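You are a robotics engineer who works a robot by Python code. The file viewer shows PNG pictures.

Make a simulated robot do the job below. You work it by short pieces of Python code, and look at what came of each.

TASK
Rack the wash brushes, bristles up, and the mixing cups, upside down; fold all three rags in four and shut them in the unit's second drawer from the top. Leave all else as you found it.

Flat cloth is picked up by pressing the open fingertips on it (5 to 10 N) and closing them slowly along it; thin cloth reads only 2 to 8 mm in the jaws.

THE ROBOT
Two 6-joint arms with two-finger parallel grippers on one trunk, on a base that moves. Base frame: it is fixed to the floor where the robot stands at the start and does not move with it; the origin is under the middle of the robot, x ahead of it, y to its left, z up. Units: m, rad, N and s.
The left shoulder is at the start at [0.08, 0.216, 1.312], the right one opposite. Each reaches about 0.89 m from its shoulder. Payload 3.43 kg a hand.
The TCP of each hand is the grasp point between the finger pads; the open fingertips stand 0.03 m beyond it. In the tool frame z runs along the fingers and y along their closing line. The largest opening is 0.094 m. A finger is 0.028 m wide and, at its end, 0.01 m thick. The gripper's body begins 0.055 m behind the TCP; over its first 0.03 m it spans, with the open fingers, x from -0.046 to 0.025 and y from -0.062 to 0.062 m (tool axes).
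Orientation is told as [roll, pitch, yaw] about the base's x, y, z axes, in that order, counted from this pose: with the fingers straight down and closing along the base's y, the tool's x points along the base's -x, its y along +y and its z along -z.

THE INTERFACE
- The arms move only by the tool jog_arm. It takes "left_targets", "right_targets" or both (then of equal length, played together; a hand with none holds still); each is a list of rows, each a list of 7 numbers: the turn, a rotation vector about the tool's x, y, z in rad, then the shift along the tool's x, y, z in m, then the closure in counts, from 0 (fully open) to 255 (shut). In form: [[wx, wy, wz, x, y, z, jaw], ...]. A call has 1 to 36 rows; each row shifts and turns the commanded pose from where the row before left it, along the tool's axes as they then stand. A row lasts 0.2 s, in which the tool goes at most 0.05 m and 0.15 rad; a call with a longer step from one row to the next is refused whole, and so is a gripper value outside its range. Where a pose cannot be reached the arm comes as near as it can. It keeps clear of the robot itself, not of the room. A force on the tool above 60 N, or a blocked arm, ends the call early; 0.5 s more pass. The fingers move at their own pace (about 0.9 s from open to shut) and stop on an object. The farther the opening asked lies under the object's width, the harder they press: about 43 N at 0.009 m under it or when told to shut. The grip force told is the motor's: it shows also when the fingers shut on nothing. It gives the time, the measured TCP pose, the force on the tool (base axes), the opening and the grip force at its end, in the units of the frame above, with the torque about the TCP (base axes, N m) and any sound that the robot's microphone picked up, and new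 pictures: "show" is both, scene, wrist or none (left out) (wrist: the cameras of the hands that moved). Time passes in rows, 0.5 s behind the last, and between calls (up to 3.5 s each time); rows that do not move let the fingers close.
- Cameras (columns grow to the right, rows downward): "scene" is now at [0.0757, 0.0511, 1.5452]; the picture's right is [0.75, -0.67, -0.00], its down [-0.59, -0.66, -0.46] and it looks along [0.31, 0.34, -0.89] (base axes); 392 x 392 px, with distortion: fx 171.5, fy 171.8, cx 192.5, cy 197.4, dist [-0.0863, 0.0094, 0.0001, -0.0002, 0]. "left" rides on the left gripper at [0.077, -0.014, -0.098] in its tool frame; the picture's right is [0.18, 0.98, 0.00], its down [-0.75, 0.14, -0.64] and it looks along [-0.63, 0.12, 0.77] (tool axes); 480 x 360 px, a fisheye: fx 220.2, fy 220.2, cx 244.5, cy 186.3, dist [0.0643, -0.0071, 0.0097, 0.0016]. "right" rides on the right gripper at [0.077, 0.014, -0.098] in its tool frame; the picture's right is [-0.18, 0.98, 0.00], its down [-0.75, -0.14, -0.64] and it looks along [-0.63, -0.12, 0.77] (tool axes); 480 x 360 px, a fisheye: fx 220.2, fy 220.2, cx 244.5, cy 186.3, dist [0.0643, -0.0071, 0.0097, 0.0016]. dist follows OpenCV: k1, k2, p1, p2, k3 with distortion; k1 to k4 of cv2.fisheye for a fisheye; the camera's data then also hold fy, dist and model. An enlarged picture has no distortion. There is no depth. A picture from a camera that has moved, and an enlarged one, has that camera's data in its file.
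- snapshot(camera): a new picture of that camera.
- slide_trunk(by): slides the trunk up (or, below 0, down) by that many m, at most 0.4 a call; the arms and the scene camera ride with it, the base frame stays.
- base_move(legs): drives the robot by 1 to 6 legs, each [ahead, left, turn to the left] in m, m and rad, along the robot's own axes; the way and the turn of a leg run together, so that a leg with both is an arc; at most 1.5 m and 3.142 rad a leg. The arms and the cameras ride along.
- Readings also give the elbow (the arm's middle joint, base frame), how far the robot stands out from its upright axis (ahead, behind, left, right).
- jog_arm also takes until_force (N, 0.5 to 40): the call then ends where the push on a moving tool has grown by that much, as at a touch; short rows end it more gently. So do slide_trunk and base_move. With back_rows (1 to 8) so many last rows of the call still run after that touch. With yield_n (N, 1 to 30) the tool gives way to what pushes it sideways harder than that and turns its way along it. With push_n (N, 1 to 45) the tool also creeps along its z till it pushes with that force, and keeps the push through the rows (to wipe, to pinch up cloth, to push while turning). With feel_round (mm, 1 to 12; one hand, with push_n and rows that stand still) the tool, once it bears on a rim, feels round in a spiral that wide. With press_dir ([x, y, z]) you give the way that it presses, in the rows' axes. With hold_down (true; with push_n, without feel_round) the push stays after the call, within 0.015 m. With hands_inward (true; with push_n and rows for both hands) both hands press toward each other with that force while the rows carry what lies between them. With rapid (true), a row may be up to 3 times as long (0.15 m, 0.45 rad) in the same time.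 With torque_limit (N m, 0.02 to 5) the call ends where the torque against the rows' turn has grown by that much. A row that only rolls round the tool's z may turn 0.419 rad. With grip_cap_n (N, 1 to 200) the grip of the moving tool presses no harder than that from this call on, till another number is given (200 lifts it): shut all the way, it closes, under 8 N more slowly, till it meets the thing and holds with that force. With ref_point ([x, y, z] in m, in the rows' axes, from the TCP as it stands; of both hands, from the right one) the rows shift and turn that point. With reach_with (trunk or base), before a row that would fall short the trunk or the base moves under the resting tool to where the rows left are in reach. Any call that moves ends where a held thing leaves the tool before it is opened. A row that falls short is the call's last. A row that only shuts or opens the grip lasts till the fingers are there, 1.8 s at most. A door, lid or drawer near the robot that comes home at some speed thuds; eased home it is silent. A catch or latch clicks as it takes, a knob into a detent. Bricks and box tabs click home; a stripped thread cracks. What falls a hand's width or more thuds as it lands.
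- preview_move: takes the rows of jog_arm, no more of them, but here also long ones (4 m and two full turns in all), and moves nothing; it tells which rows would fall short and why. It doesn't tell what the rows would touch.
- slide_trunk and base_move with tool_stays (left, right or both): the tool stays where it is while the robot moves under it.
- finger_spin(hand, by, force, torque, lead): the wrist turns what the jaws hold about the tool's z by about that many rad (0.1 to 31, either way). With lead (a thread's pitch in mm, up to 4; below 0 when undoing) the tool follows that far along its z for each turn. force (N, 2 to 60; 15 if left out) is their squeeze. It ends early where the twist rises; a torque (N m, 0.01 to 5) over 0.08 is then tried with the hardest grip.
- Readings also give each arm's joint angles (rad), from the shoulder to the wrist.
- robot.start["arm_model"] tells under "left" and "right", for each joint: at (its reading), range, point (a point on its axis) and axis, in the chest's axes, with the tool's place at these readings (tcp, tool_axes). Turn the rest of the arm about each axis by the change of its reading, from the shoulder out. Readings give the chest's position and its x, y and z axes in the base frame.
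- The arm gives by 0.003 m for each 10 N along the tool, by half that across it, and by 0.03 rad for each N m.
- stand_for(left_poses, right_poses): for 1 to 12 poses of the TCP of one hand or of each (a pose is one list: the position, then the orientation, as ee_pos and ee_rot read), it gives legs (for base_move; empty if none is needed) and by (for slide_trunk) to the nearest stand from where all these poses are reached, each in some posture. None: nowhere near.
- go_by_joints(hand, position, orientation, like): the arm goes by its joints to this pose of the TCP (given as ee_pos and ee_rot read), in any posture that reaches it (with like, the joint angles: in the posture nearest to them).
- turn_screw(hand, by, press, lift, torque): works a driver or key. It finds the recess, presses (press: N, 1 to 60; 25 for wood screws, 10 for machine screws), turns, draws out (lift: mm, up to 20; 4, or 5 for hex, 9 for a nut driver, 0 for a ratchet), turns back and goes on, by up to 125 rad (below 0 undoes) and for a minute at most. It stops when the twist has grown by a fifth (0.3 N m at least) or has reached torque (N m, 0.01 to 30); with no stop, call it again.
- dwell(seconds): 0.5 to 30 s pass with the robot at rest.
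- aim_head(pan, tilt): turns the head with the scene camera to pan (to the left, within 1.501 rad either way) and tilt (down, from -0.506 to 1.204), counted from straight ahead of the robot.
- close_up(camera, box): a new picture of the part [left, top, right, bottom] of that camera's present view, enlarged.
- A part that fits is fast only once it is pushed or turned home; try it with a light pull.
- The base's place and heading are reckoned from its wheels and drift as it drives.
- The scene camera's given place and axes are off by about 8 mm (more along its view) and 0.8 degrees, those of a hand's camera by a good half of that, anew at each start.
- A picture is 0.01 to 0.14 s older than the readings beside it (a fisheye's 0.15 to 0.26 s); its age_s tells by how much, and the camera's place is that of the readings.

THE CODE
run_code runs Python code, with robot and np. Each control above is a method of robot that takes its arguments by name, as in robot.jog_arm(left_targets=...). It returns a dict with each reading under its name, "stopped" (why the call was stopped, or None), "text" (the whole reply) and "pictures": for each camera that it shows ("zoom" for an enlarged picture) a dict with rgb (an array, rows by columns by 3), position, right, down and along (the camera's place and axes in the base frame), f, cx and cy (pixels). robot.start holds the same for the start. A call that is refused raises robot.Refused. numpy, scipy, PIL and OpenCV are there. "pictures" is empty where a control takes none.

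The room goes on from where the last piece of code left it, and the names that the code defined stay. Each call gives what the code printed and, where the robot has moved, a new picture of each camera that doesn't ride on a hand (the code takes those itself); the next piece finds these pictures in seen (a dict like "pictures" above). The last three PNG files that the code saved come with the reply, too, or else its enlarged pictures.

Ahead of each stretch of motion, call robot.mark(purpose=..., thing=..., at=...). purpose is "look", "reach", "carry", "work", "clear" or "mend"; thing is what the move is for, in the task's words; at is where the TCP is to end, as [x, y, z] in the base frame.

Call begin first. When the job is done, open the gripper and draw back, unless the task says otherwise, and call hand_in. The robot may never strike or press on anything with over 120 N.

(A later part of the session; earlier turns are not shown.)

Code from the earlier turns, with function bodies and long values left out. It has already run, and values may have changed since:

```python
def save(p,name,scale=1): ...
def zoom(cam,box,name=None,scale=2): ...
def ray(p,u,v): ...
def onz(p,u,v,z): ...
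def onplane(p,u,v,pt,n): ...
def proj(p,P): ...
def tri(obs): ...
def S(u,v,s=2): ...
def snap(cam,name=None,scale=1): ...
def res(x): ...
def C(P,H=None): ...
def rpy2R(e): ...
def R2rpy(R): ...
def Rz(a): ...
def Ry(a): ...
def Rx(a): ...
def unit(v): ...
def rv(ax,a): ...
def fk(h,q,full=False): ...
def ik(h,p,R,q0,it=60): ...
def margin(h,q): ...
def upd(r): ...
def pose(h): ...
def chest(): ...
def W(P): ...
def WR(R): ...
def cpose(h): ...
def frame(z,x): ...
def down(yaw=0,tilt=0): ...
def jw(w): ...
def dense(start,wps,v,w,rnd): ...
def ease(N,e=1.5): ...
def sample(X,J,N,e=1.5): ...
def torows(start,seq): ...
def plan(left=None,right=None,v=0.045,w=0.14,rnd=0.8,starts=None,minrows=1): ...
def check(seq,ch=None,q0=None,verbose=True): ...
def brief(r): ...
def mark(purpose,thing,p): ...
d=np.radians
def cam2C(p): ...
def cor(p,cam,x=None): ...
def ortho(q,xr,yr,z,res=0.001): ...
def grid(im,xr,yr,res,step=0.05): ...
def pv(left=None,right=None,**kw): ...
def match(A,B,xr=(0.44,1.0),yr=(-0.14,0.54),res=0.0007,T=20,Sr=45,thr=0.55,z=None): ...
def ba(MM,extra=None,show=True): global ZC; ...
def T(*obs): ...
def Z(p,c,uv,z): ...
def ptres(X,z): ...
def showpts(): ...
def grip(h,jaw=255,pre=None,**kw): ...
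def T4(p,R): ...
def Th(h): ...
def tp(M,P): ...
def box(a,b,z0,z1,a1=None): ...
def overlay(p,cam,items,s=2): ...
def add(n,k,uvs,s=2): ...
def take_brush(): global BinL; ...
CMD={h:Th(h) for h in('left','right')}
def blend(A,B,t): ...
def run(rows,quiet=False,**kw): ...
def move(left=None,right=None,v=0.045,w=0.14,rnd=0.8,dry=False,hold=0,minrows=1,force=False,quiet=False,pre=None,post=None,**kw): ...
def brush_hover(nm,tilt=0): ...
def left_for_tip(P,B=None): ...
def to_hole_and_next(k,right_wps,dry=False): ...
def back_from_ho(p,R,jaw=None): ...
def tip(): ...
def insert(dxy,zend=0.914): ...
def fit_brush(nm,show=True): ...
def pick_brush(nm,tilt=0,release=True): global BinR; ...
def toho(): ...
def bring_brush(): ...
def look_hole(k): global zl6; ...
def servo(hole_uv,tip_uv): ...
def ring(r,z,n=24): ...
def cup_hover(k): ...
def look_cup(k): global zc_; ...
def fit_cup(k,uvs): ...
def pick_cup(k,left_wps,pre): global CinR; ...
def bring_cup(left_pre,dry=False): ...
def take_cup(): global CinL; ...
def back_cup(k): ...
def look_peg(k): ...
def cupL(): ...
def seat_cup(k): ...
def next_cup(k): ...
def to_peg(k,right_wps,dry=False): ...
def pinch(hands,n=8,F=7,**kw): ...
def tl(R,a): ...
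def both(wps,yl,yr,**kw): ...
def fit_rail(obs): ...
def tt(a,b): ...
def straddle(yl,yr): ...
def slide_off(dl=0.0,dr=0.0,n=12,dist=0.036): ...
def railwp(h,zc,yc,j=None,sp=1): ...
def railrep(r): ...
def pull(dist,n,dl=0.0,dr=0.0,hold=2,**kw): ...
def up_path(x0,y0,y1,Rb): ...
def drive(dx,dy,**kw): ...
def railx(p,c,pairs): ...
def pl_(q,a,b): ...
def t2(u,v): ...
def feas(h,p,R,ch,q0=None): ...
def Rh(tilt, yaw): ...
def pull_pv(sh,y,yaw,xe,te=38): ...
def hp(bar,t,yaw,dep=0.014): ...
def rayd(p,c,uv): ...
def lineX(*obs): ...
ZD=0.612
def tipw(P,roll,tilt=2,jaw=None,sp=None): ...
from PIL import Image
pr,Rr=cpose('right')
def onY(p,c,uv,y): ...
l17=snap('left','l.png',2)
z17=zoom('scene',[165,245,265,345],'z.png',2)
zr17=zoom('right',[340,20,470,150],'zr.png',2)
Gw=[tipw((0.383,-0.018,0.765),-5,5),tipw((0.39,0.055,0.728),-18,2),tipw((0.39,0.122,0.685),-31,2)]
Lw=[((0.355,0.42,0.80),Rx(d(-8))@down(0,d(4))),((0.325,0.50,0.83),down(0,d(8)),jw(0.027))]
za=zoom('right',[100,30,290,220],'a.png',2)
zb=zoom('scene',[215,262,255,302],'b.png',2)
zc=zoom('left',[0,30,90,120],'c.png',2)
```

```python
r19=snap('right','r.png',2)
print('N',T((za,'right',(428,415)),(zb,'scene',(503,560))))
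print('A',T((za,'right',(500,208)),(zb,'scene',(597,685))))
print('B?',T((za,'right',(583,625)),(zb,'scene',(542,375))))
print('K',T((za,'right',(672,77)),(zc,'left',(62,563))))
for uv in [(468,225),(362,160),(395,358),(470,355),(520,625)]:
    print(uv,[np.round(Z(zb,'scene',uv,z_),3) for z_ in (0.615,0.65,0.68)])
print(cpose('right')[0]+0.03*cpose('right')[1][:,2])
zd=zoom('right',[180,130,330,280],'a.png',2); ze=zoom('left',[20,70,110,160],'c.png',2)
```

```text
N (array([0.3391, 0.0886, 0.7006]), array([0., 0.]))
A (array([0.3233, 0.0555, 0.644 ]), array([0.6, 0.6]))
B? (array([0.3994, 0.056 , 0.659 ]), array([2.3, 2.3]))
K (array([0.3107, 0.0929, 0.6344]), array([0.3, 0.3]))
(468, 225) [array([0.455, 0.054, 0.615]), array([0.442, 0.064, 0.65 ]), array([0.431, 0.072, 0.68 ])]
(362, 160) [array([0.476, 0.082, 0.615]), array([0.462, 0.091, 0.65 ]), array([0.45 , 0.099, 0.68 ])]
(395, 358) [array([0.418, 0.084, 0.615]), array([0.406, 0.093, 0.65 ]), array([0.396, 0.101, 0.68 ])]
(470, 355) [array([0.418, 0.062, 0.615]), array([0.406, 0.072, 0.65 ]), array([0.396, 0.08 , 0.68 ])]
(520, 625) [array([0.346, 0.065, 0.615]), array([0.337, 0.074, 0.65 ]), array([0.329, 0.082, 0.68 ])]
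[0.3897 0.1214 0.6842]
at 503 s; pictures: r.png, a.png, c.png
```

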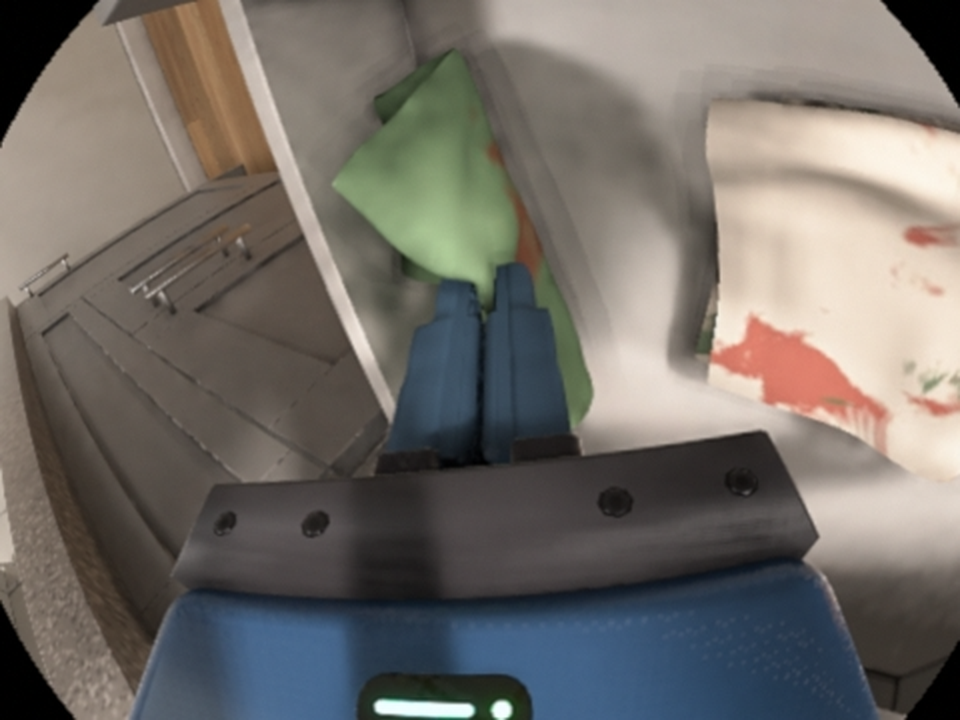

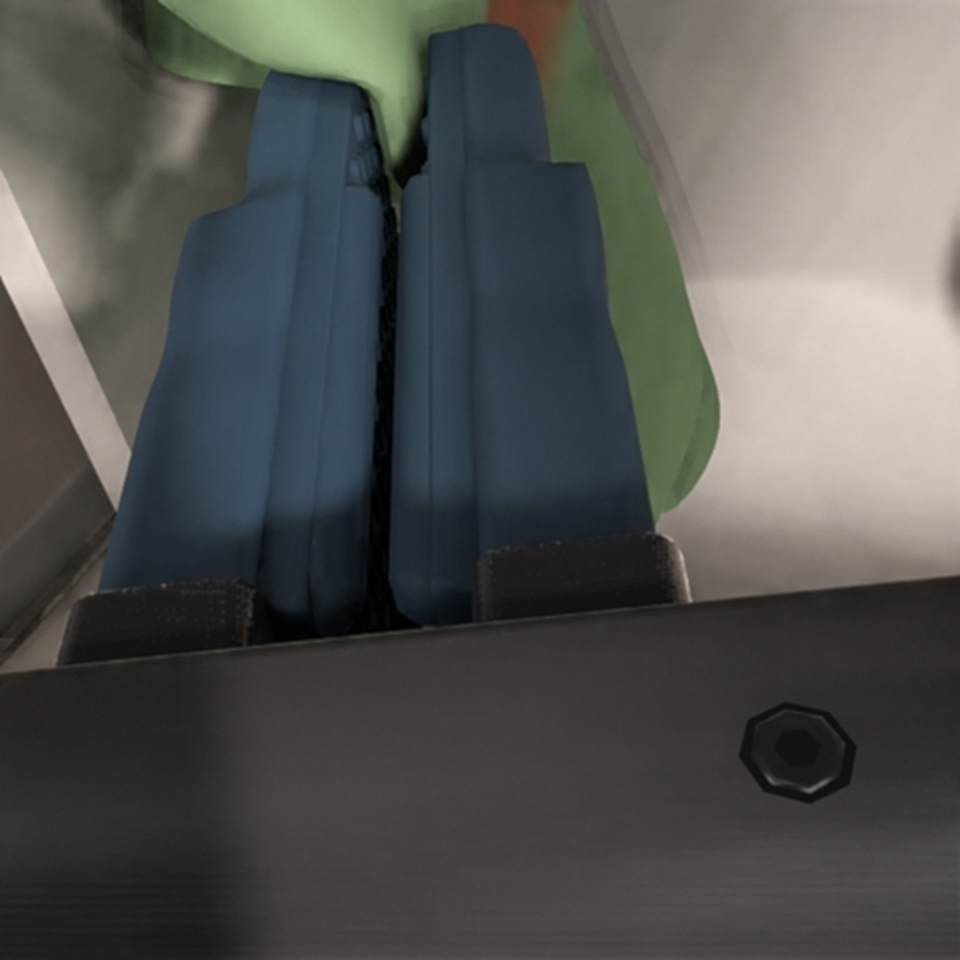

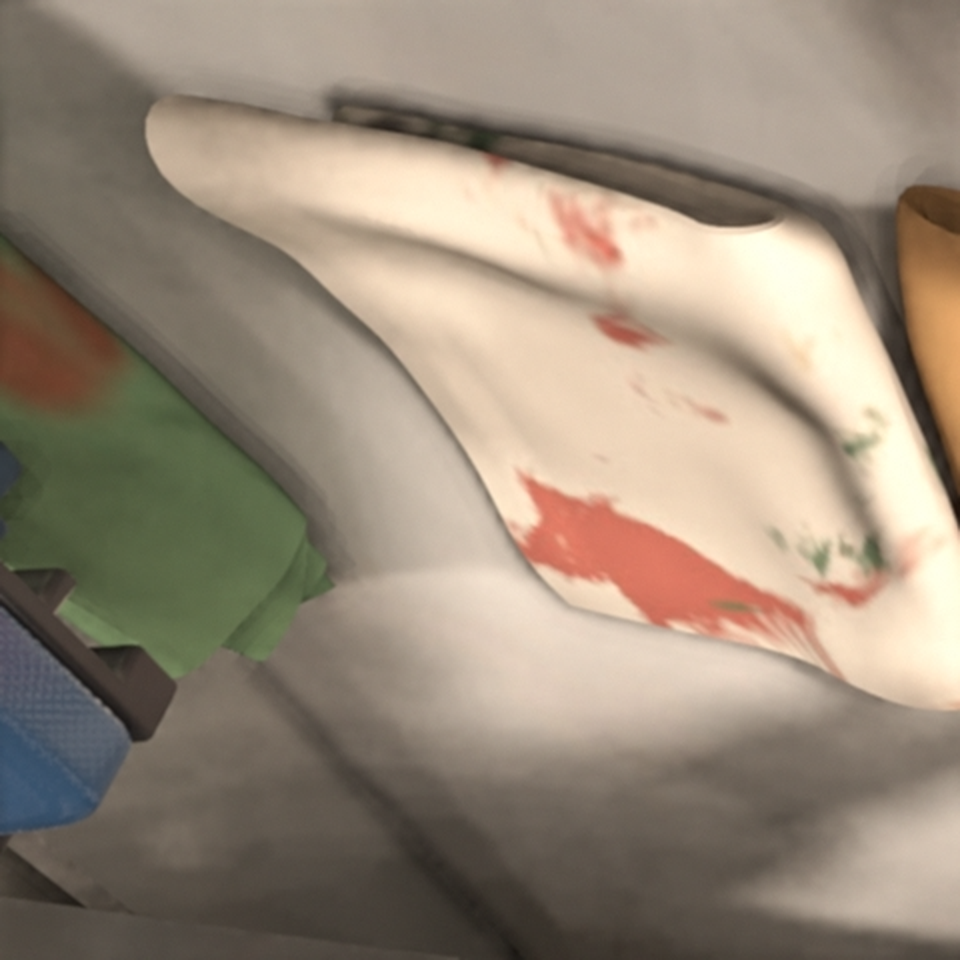

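```python
r=move(right=[tipw((0.395,0.15,0.672),-36,2),tipw((0.40,0.178,0.655),-42,2)],v=0.015,hold=2)
r20=snap('right','r.png',2); zb=zoom('scene',[200,255,255,310],'b.png',2); ze=zoom('left',[10,40,130,160],'c.png',2)
```

```text
right rows 6 err 0.0000 margin(j,row) (0.337, 6, 2) maxdq 0.12 elbow z 0.95 q [-0.61  0.25  0.    0.98 -0.61 -1.65  0.67]
t=504.3 stopped=None
 left: C[0.3261 0.5019 0.8277] z[ 0.134 -0.008 -0.991] y[ 0.005  1.    -0.007] F[-0.4  0.8 -1.2] w=0.0273 g=0.0
 right: C[0.3981 0.1982 0.6767] z[ 0.033 -0.669 -0.742] y[-0.005  0.743 -0.67 ] F[ 0.8  0.2 -0.6] w=0.006 g=30.5
 chest C[-0.0263  0.3205  1.3116]
 left_mean force: [0.6, -0.17, 0.19]
 right_mean force: [0.08, 0.09, -0.51]
 right joints allow a turn about the tool's z of: [2.269, -3.665]
at 504 s; pictures: scene, r.png, b.png, c.png
```

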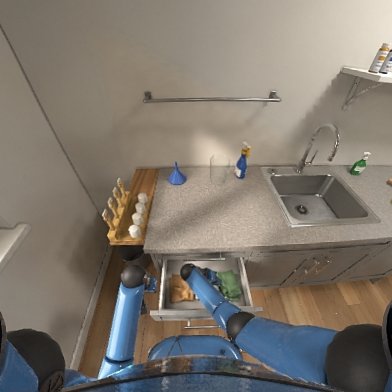

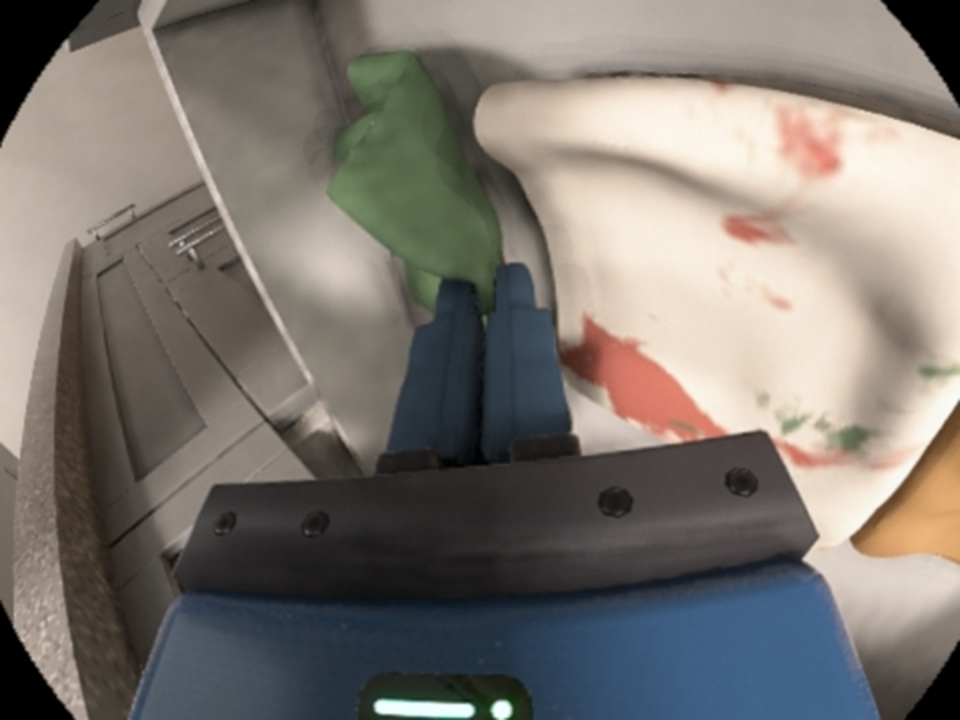

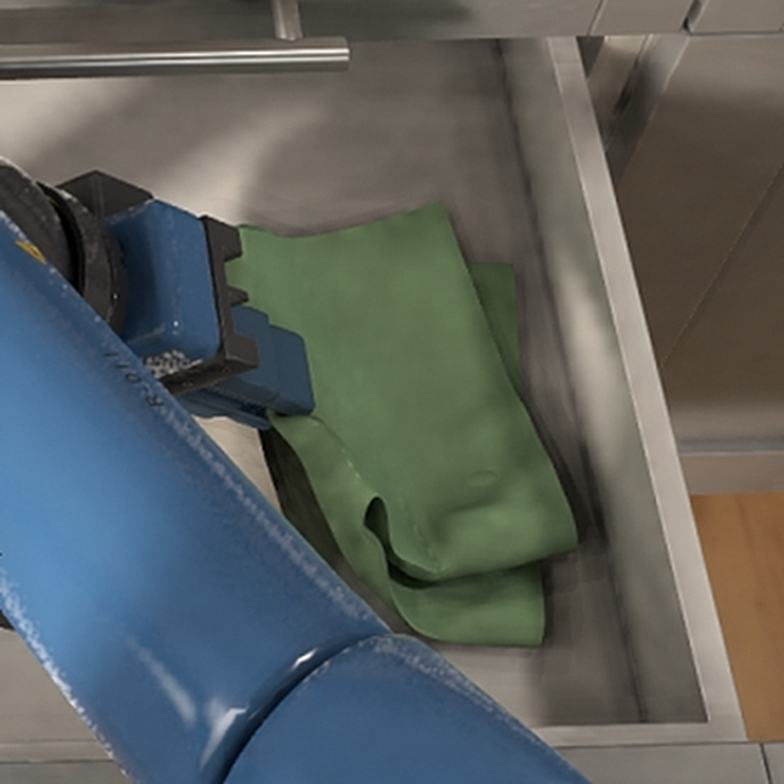

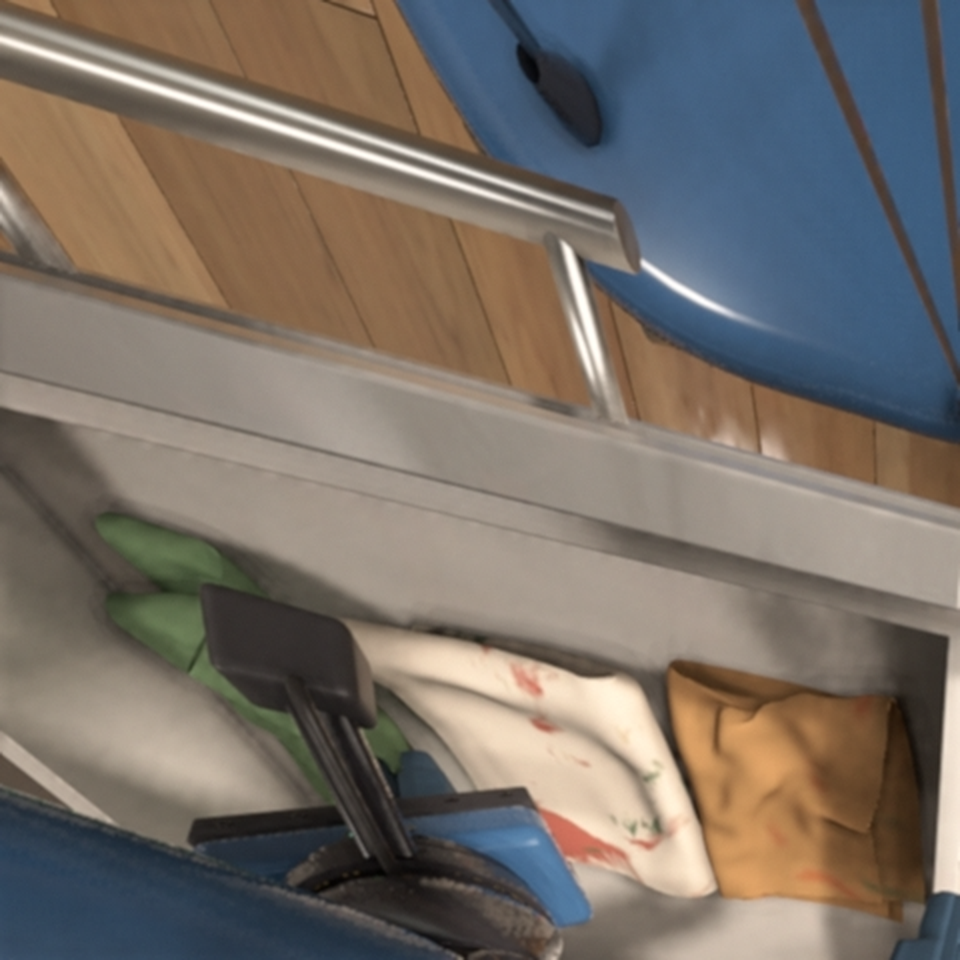

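```python
print('N',T((r20,'right',(330,191)),(zb,'scene',(375,498))))
print('B',T((r20,'right',(340,132)),(zb,'scene',(578,548)),(ze,'left',(108,600))))
print('A',T((r20,'right',(350,66)),(zb,'scene',(543,643)),(ze,'left',(98,520))))
print('K',T((r20,'right',(412,53)),(zb,'scene',(425,637)),(ze,'left',(215,548))))
for uv,z_ in [((441,205),0.622),((514,265),0.615),((245,228),0.655),((275,480),0.63)]: print(uv,np.round(Z(zb,'scene',uv,z_),3))
```

```text
N (array([0.3487, 0.1537, 0.6823]), array([0.7, 0.7]))
B (array([0.3457, 0.0696, 0.6294]), array([0.4, 2.2, 1.9]))
A (array([0.3164, 0.0886, 0.6241]), array([1.4, 2.5, 1.4]))
K (array([0.3181, 0.1321, 0.6246]), array([0.9, 1.1, 0.2]))
(441, 205) [0.476 0.094 0.622]
(514, 265) [0.453 0.067 0.615]
(245, 228) [0.456 0.184 0.655]
(275, 480) [0.37  0.181 0.63 ]
at 504 s; pictures: none, as the robot has not moved
```

```python
Rg=Rz(d(-10))@Rx(d(-41))@down(0,d(0))
Pt=np.array([0.398,0.174,0.636])
r=move(right=[(Pt-0.03*Rg[:,2],Rg)],v=0.015,quiet=True); print(r['right_contact_force'])
pr,Rr=cpose('right')
assert np.linalg.norm(r['right_contact_force'])<8
mark('clear','green rag',(0.385,0.19,0.735))
r=move(right=[(pr-0.03*Rr[:,2]+[0,0,0.003],Rr,None,0.5),((0.385,0.20,0.735),Rx(d(-20))@down(0,d(-2)))],v=0.035,pre={'right':jw(0.02)},hold=1)
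r21=snap('right','r.png',2); zb=zoom('scene',[200,255,255,310],'b.png',2); ze=zoom('left',[10,40,130,160],'c.png',2)
```

```text
t=505.6 stopped=stopped in row 3 (right hand): the arm was blocked (hand on something outside); the commanded pose is now the measured one
 left: C[0.3259 0.5019 0.8277] z[ 0.134 -0.008 -0.991] y[ 0.005  1.    -0.007] F[ 0.5 -0.3  0.1] w=0.0273 g=0.1
 right: C[0.4005 0.1931 0.6593] z[-0.102 -0.652 -0.751] y[ 0.119  0.742 -0.66 ] F[0.6 0.2 0.6] w=0.0059 g=30.3
 chest C[-0.0267  0.3205  1.3115]
 right joints allow a turn about the tool's z of: [2.094, -3.665]
 the right wrist leant on something, up to 22 N: 
 stops so far: 1
 stopped in row 3 (right hand): the arm was blocked (hand on something outside); the commanded pose is now the measured one
Traceback (most recent call last):
  File "code140", line 3, in <module>
    r=move(right=[(Pt-0.03*Rg[:,2],Rg)],v=0.015,quiet=True); print(r['right_contact_force'])
  File "code29", line 34, in move
    raise RuntimeError('move ended short: %s'%r['stopped'])
RuntimeError: move ended short: stopped in row 3 (right hand): the arm was blocked (hand on something outside); the commanded pose is now the measured one
at 506 s; pictures: scene
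```

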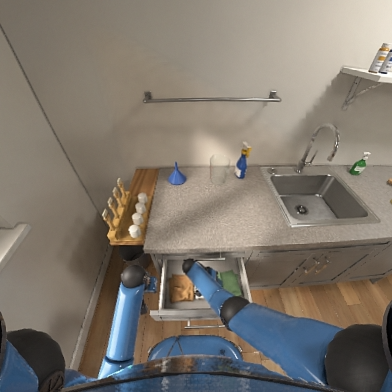

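```python
pr,Rr=cpose('right'); print('wrist',pr-0.205*Rr[:,2])
zb=zoom('scene',[160,235,260,335],'b.png',2); ze=snap('left','l.png',2); r21=snap('right','r.png',2)
```

```text
wrist [0.4215 0.3268 0.8133]
at 506 s; pictures: b.png, l.png, r.png
```

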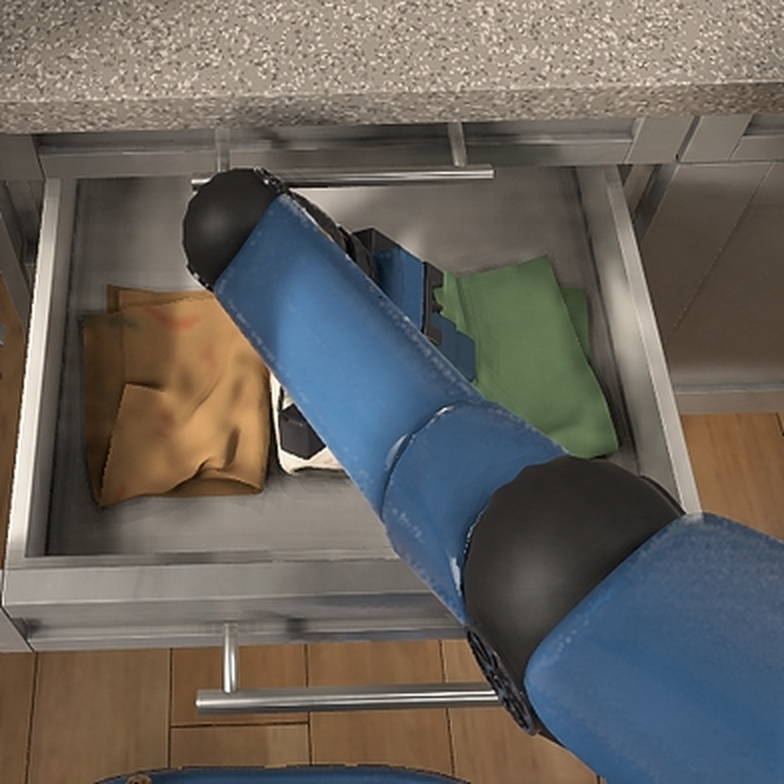

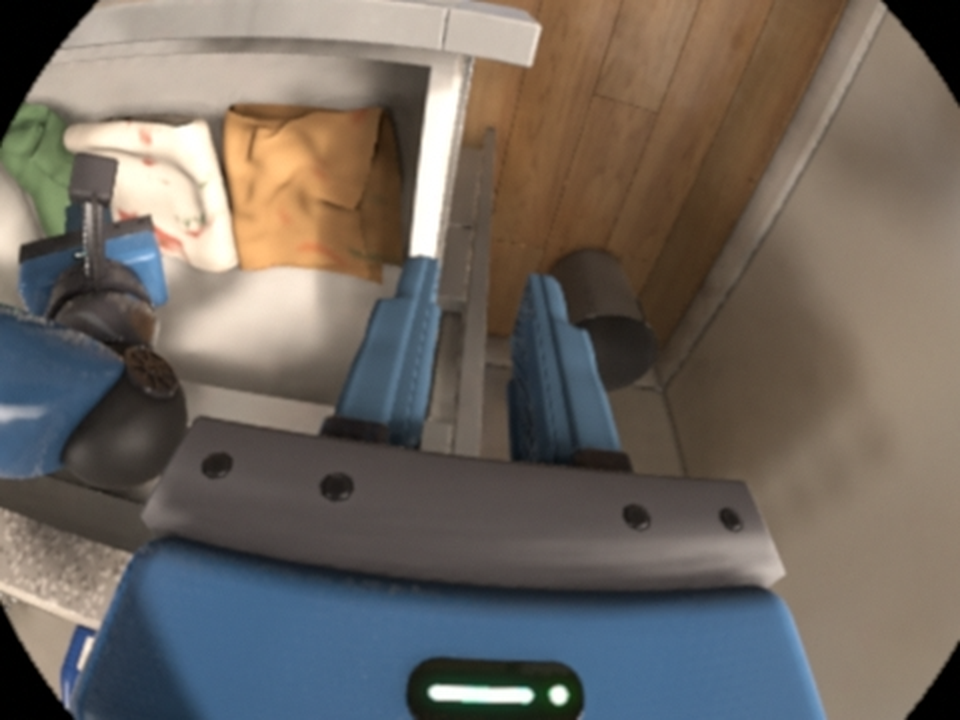

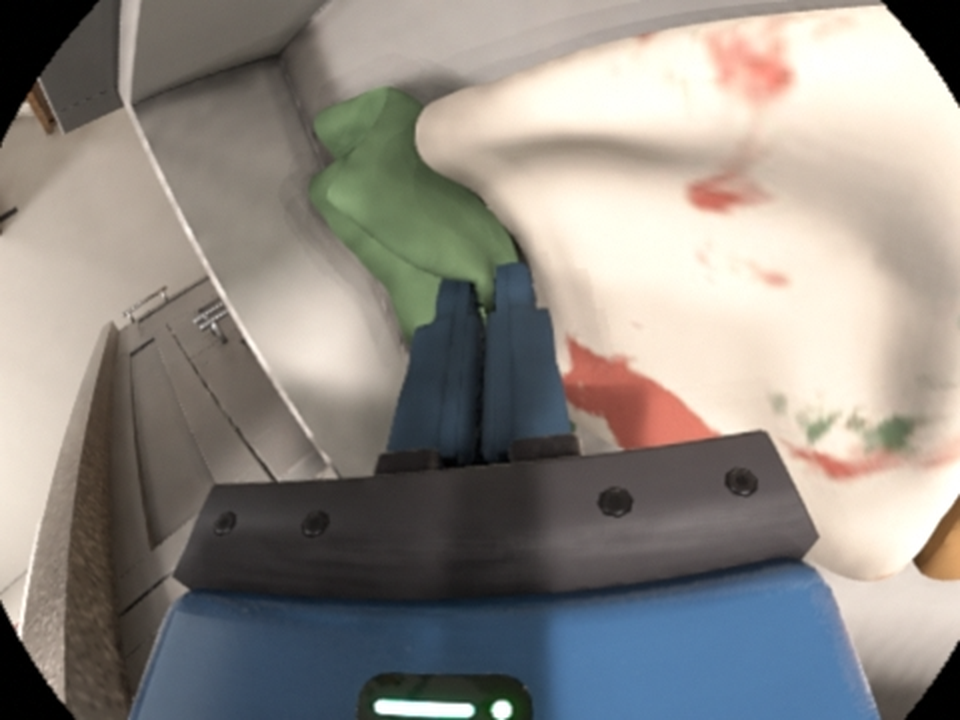

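```python
CMD['right']=Th('right')
Rw=[tipw((0.396,0.190,0.659),-40,3,None,0.7),((0.38,0.205,0.74),Rx(d(-20))@down(0,d(2)))]
seq=move(right=Rw,v=0.035,pre={'right':jw(0.02)},dry=True)
print([np.round(p-0.205*R[:,2],3)[0] for p,R,j in seq['right']])
mark('clear','green rag',(0.38,0.205,0.74))
r=move(right=Rw,v=0.035,pre={'right':jw(0.02)},hold=1)
r21=snap('right','r.png',2); zb=zoom('scene',[200,255,255,310],'b.png',2); ze=zoom('left',[10,30,130,150],'c.png',2)
```

```text
right rows 6 err 0.0001 margin(j,row) (0.25, 6, 5) maxdq 0.20 elbow z 0.95 q [-0.51  0.03  0.    1.6  -0.33 -1.76  0.44]
every row is in reach
[np.float64(0.414), np.float64(0.398), np.float64(0.386), np.float64(0.379), np.float64(0.375), np.float64(0.373)]
right rows 6 err 0.0001 margin(j,row) (0.25, 6, 5) maxdq 0.20 elbow z 0.95 q [-0.51  0.03  0.    1.6  -0.33 -1.76  0.44]
t=507.9 stopped=None
 left: C[0.3263 0.5021 0.8276] z[ 0.134 -0.008 -0.991] y[ 0.005  1.    -0.007] F[-0.7  0.1 -0.4] w=0.0273 g=0.1
 right: C[0.3803 0.2065 0.7399] z[ 0.035 -0.343 -0.939] y[ 0.004  0.939 -0.343] F[-0.4 -0.5  0. ] w=0.0201 g=0.0
 chest C[-0.026   0.3207  1.3116]
 right joints allow a turn about the tool's z of: [2.443, -3.316]
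 stops so far: 1
at 508 s; pictures: scene, r.png, b.png, c.png
```

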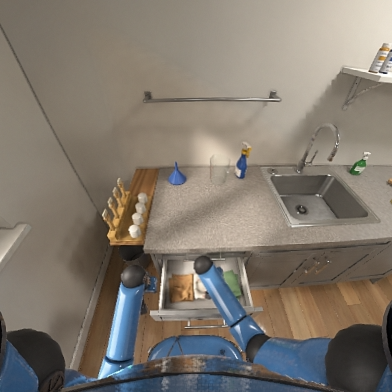

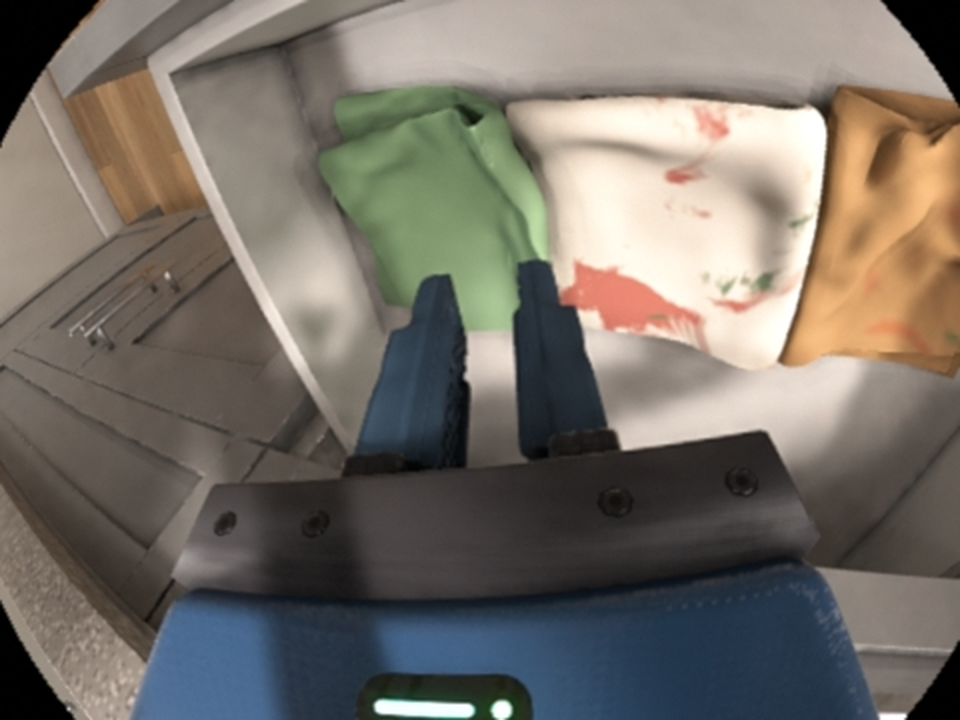

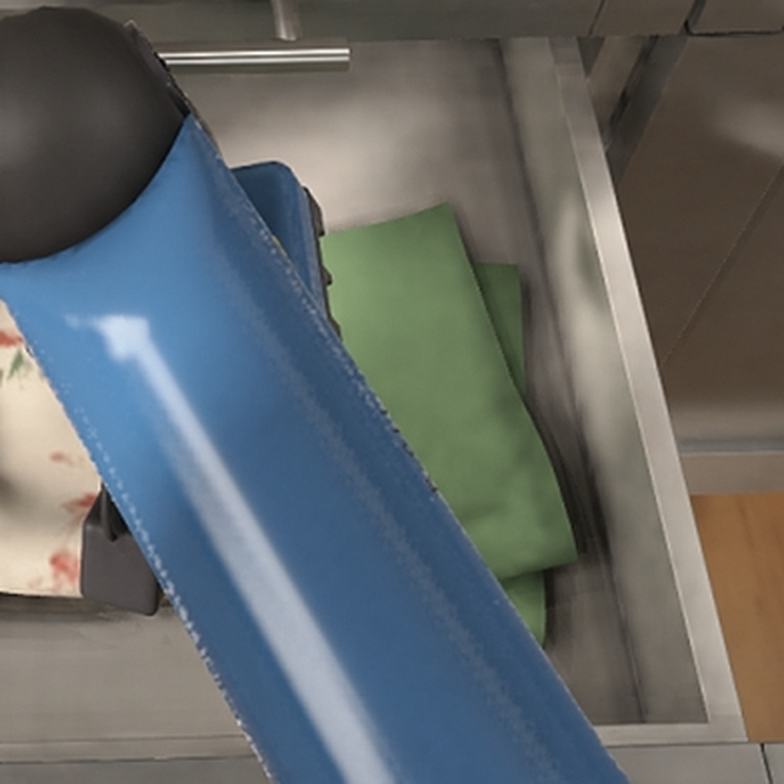

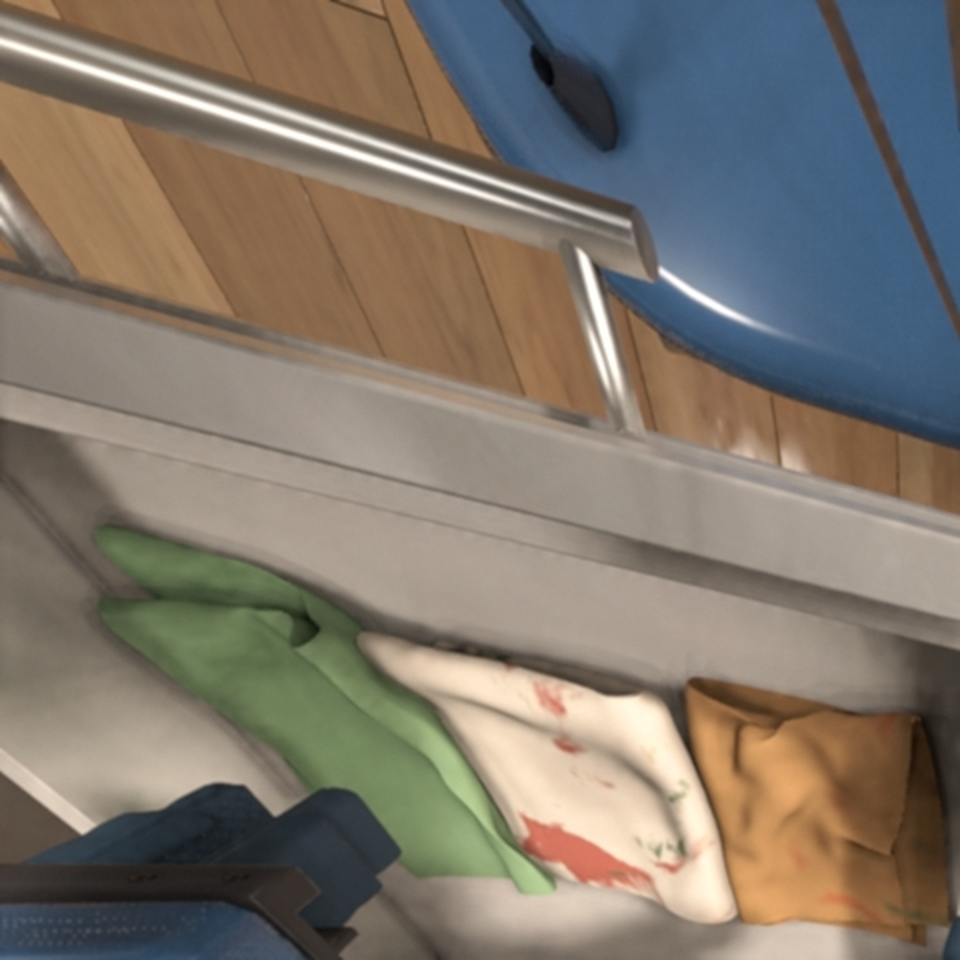

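```python
zf=zoom('right',[150,30,290,170],'a.png',2)
print('N',T((r21,'right',(468,126)),(ze,'left',(298,646))))
print('top-near kink',T((r21,'right',(451,108)),(ze,'left',(262,610))))
print('ridge near',T((r21,'right',(490,103)),(ze,'left',(335,605))))
print('B',T((r21,'right',(320,158)),(ze,'left',(101,607)),(zb,'scene',(579,560))))
print('A',T((r21,'right',(335,104)),(ze,'left',(97,535)),(zb,'scene',(543,643))))
print('ridge mid',T((r21,'right',(516,215)),(ze,'left',(415,748))))
im=ortho(cor(r21,'right'),(0.28,0.50),(0.03,0.47),ZD+0.016,0.0005); Image.fromarray(im).save('o.png')
```

```text
N (array([0.3348, 0.1744, 0.6538]), array([0.4, 0.4]))
top-near kink (array([0.3259, 0.1669, 0.6508]), array([0.7, 0.7]))
ridge near (array([0.3271, 0.1746, 0.6284]), array([2.9, 2.9]))
B (array([0.342 , 0.0709, 0.6308]), array([0.6, 2.4, 2.9]))
A (array([0.3161, 0.0891, 0.6252]), array([0.2, 2.3, 2.4]))
ridge mid (array([0.3766, 0.185 , 0.6454]), array([1.4, 1.4]))
at 508 s; pictures: a.png, o.png
```

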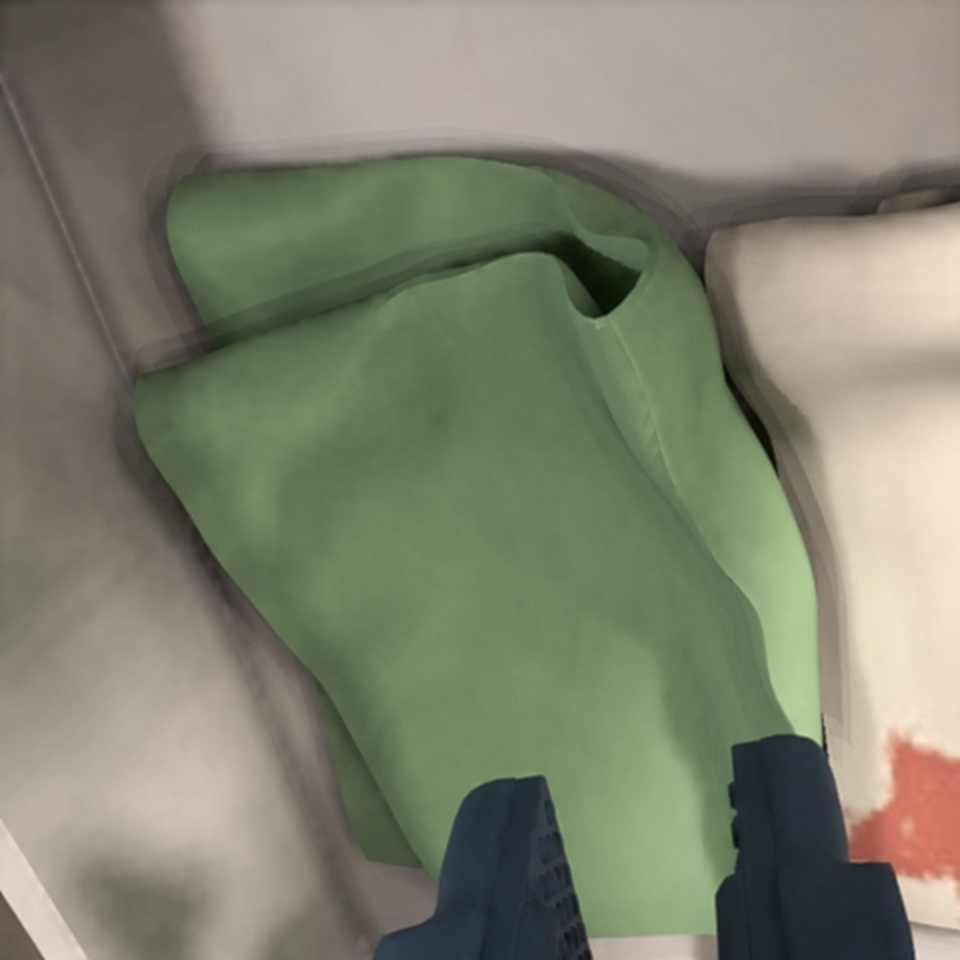

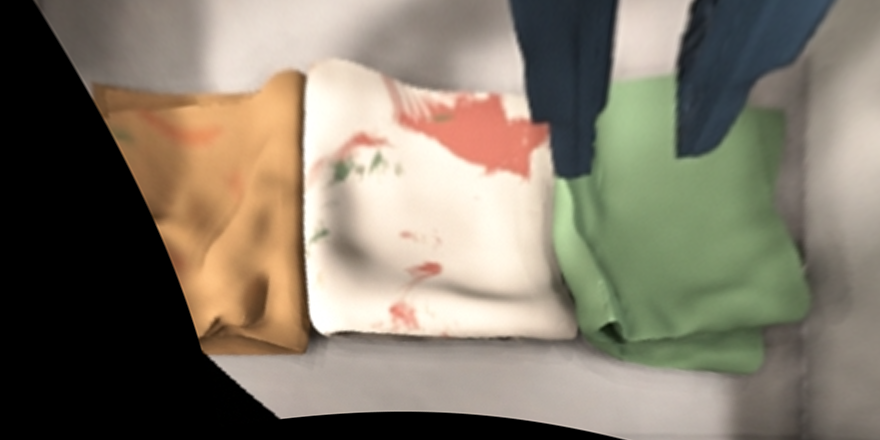

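```python
CMD['right']=Th('right')
Rp=down(0,d(-7))
Pp=np.array([0.336,0.159,ZD+0.014])
Rw=[(np.array([0.346,0.150,0.68])-0.03*Rp[:,2],Rp,jw(0.014)),(Pp-0.03*Rp[:,2],Rp,None,0.5)]
seq=move(right=Rw,v=0.035,dry=True)
print([float(np.round(p-0.205*R[:,2],3)[0]) for p,R,j in seq['right']], [float(np.round(p+0.03*R[:,2],3)[2]) for p,R,j in seq['right']])
mark('work','green rag, press the fold flat',Pp-0.03*Rp[:,2])
r=move(right=Rw,v=0.035,hold=2)
r22=snap('right','r.png',2); ze=zoom('left',[10,30,130,150],'c.png',2)
```

```text
right rows 8 err 0.0001 margin(j,row) (0.262, 6, 0) maxdq 0.11 elbow z 0.95 q [-0.19 -0.07  0.    1.47  0.02 -1.53  0.17]
every row is in reach
[0.373, 0.374, 0.374, 0.373, 0.371, 0.369, 0.366, 0.365] [0.707, 0.697, 0.686, 0.675, 0.661, 0.647, 0.632, 0.626]
right rows 8 err 0.0001 margin(j,row) (0.262, 6, 0) maxdq 0.11 elbow z 0.95 q [-0.19 -0.07  0.    1.47  0.02 -1.53  0.17]
t=510.2 stopped=None
 left: C[0.3262 0.502  0.8277] z[ 0.134 -0.008 -0.991] y[ 0.005  1.    -0.007] F[-0.3  0.4  1. ] w=0.0273 g=0.0
 right: C[0.34   0.1585 0.6568] z[-0.123  0.001 -0.992] y[-0.007  1.     0.002] F[-0.6 -0.3  0. ] w=0.0139 g=0.1
 chest C[-0.0262  0.3206  1.3116]
 left_mean force: [-0.17, -0.05, -0.1]
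 right_mean force: [-0.1, -0.03, 0.29]
 right joints allow a turn about the tool's z of: [2.793, -3.142]
 stops so far: 1
at 510 s; pictures: scene, r.png, c.png
```

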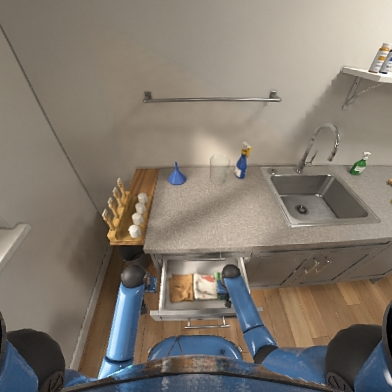

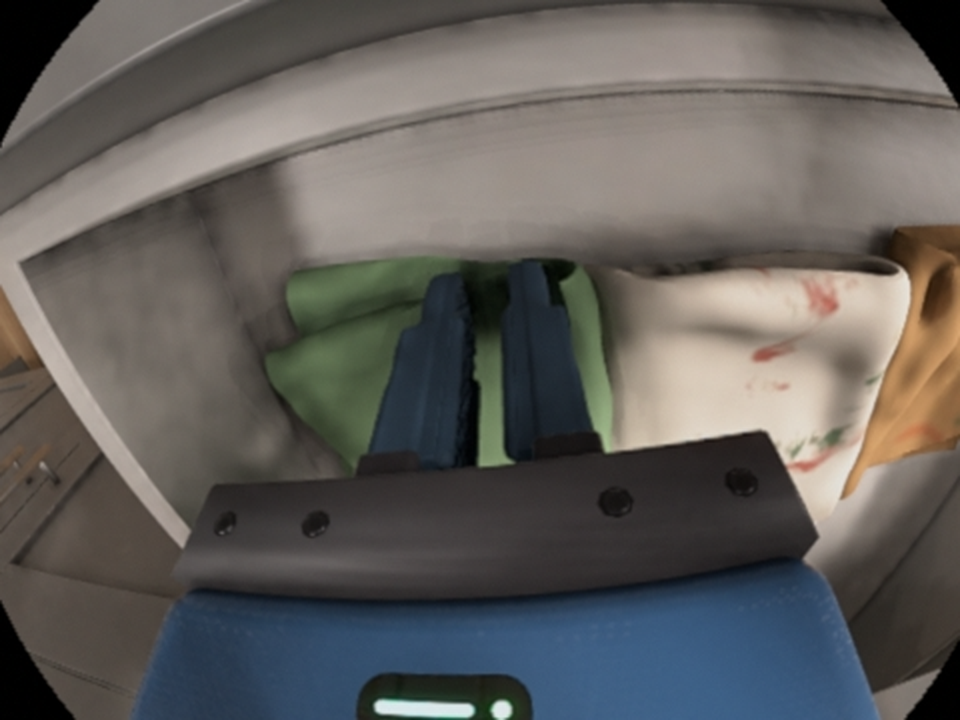

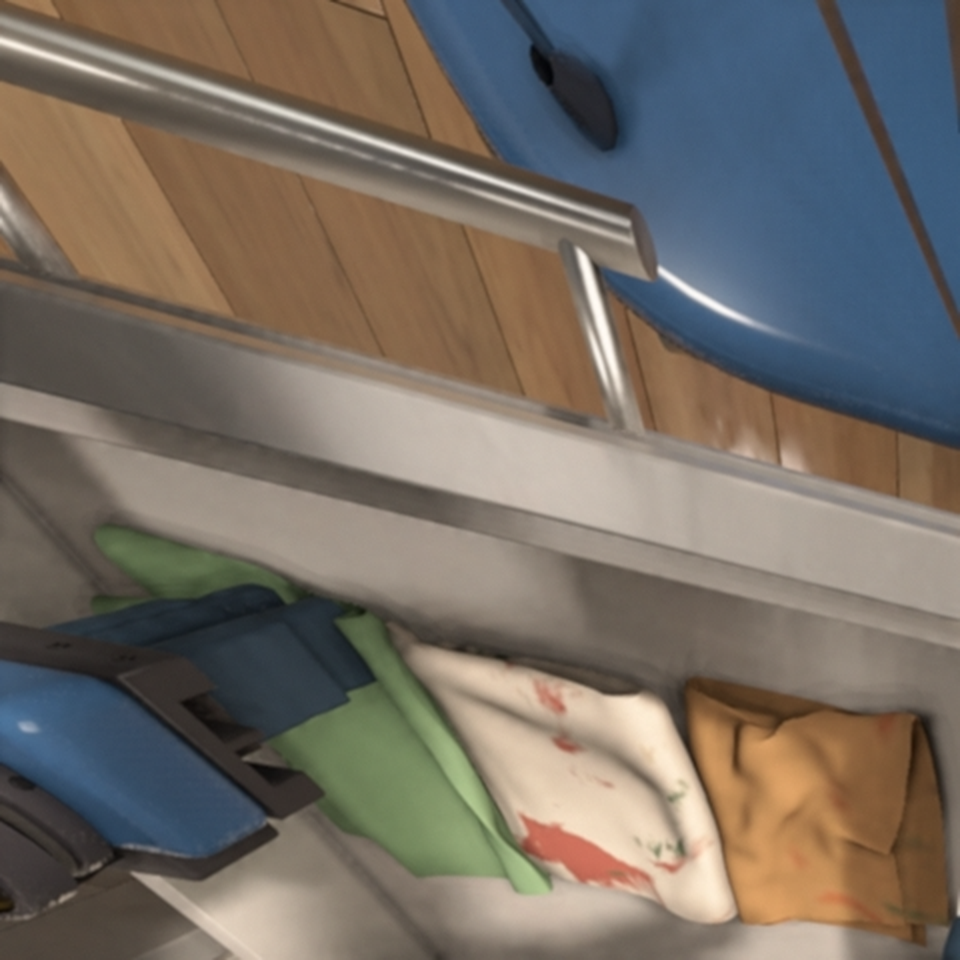

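```python
pr,Rr=cpose('right')
r=move(right=[(pr+[0,0,-0.006],Rr)],v=0.006,hold=2,quiet=True); print(r['right_mean force'],cpose('right')[0])
mark('clear','green rag',(0.33,0.15,0.79))
r=move(right=[((0.342,0.156,0.70),Rr,None,0.7),((0.335,0.145,0.79),down(d(8),d(3)),jw(0.028))],v=0.04,hold=1)
r23=snap('right','r.png',2); ze=zoom('left',[10,10,200,200],'c.png',2); zf=zoom('right',[130,10,400,280],'a.png',2)
```

```text
[-0.22, -0.15, 1.71] [0.3385 0.1581 0.6514]
right rows 6 err 0.0000 margin(j,row) (0.231, 6, 5) maxdq 0.14 elbow z 0.95 q [-0.16 -0.21  0.    2.04 -0.   -1.78  0.  ]
t=513.6 stopped=None
 left: C[0.3262 0.502  0.8277] z[ 0.134 -0.008 -0.991] y[ 0.005  1.    -0.007] F[-0.8 -0.5 -0.2] w=0.0273 g=0.1
 right: C[0.3338 0.1439 0.7877] z[ 0.047  0.005 -0.999] y[-0.145  0.989 -0.002] F[0.3 0.8 0.4] w=0.0279 g=0.1
 chest C[-0.0262  0.3206  1.3116]
 right joints allow a turn about the tool's z of: [2.967, -2.967]
 stops so far: 1
at 514 s; pictures: scene, r.png, c.png, a.png
```

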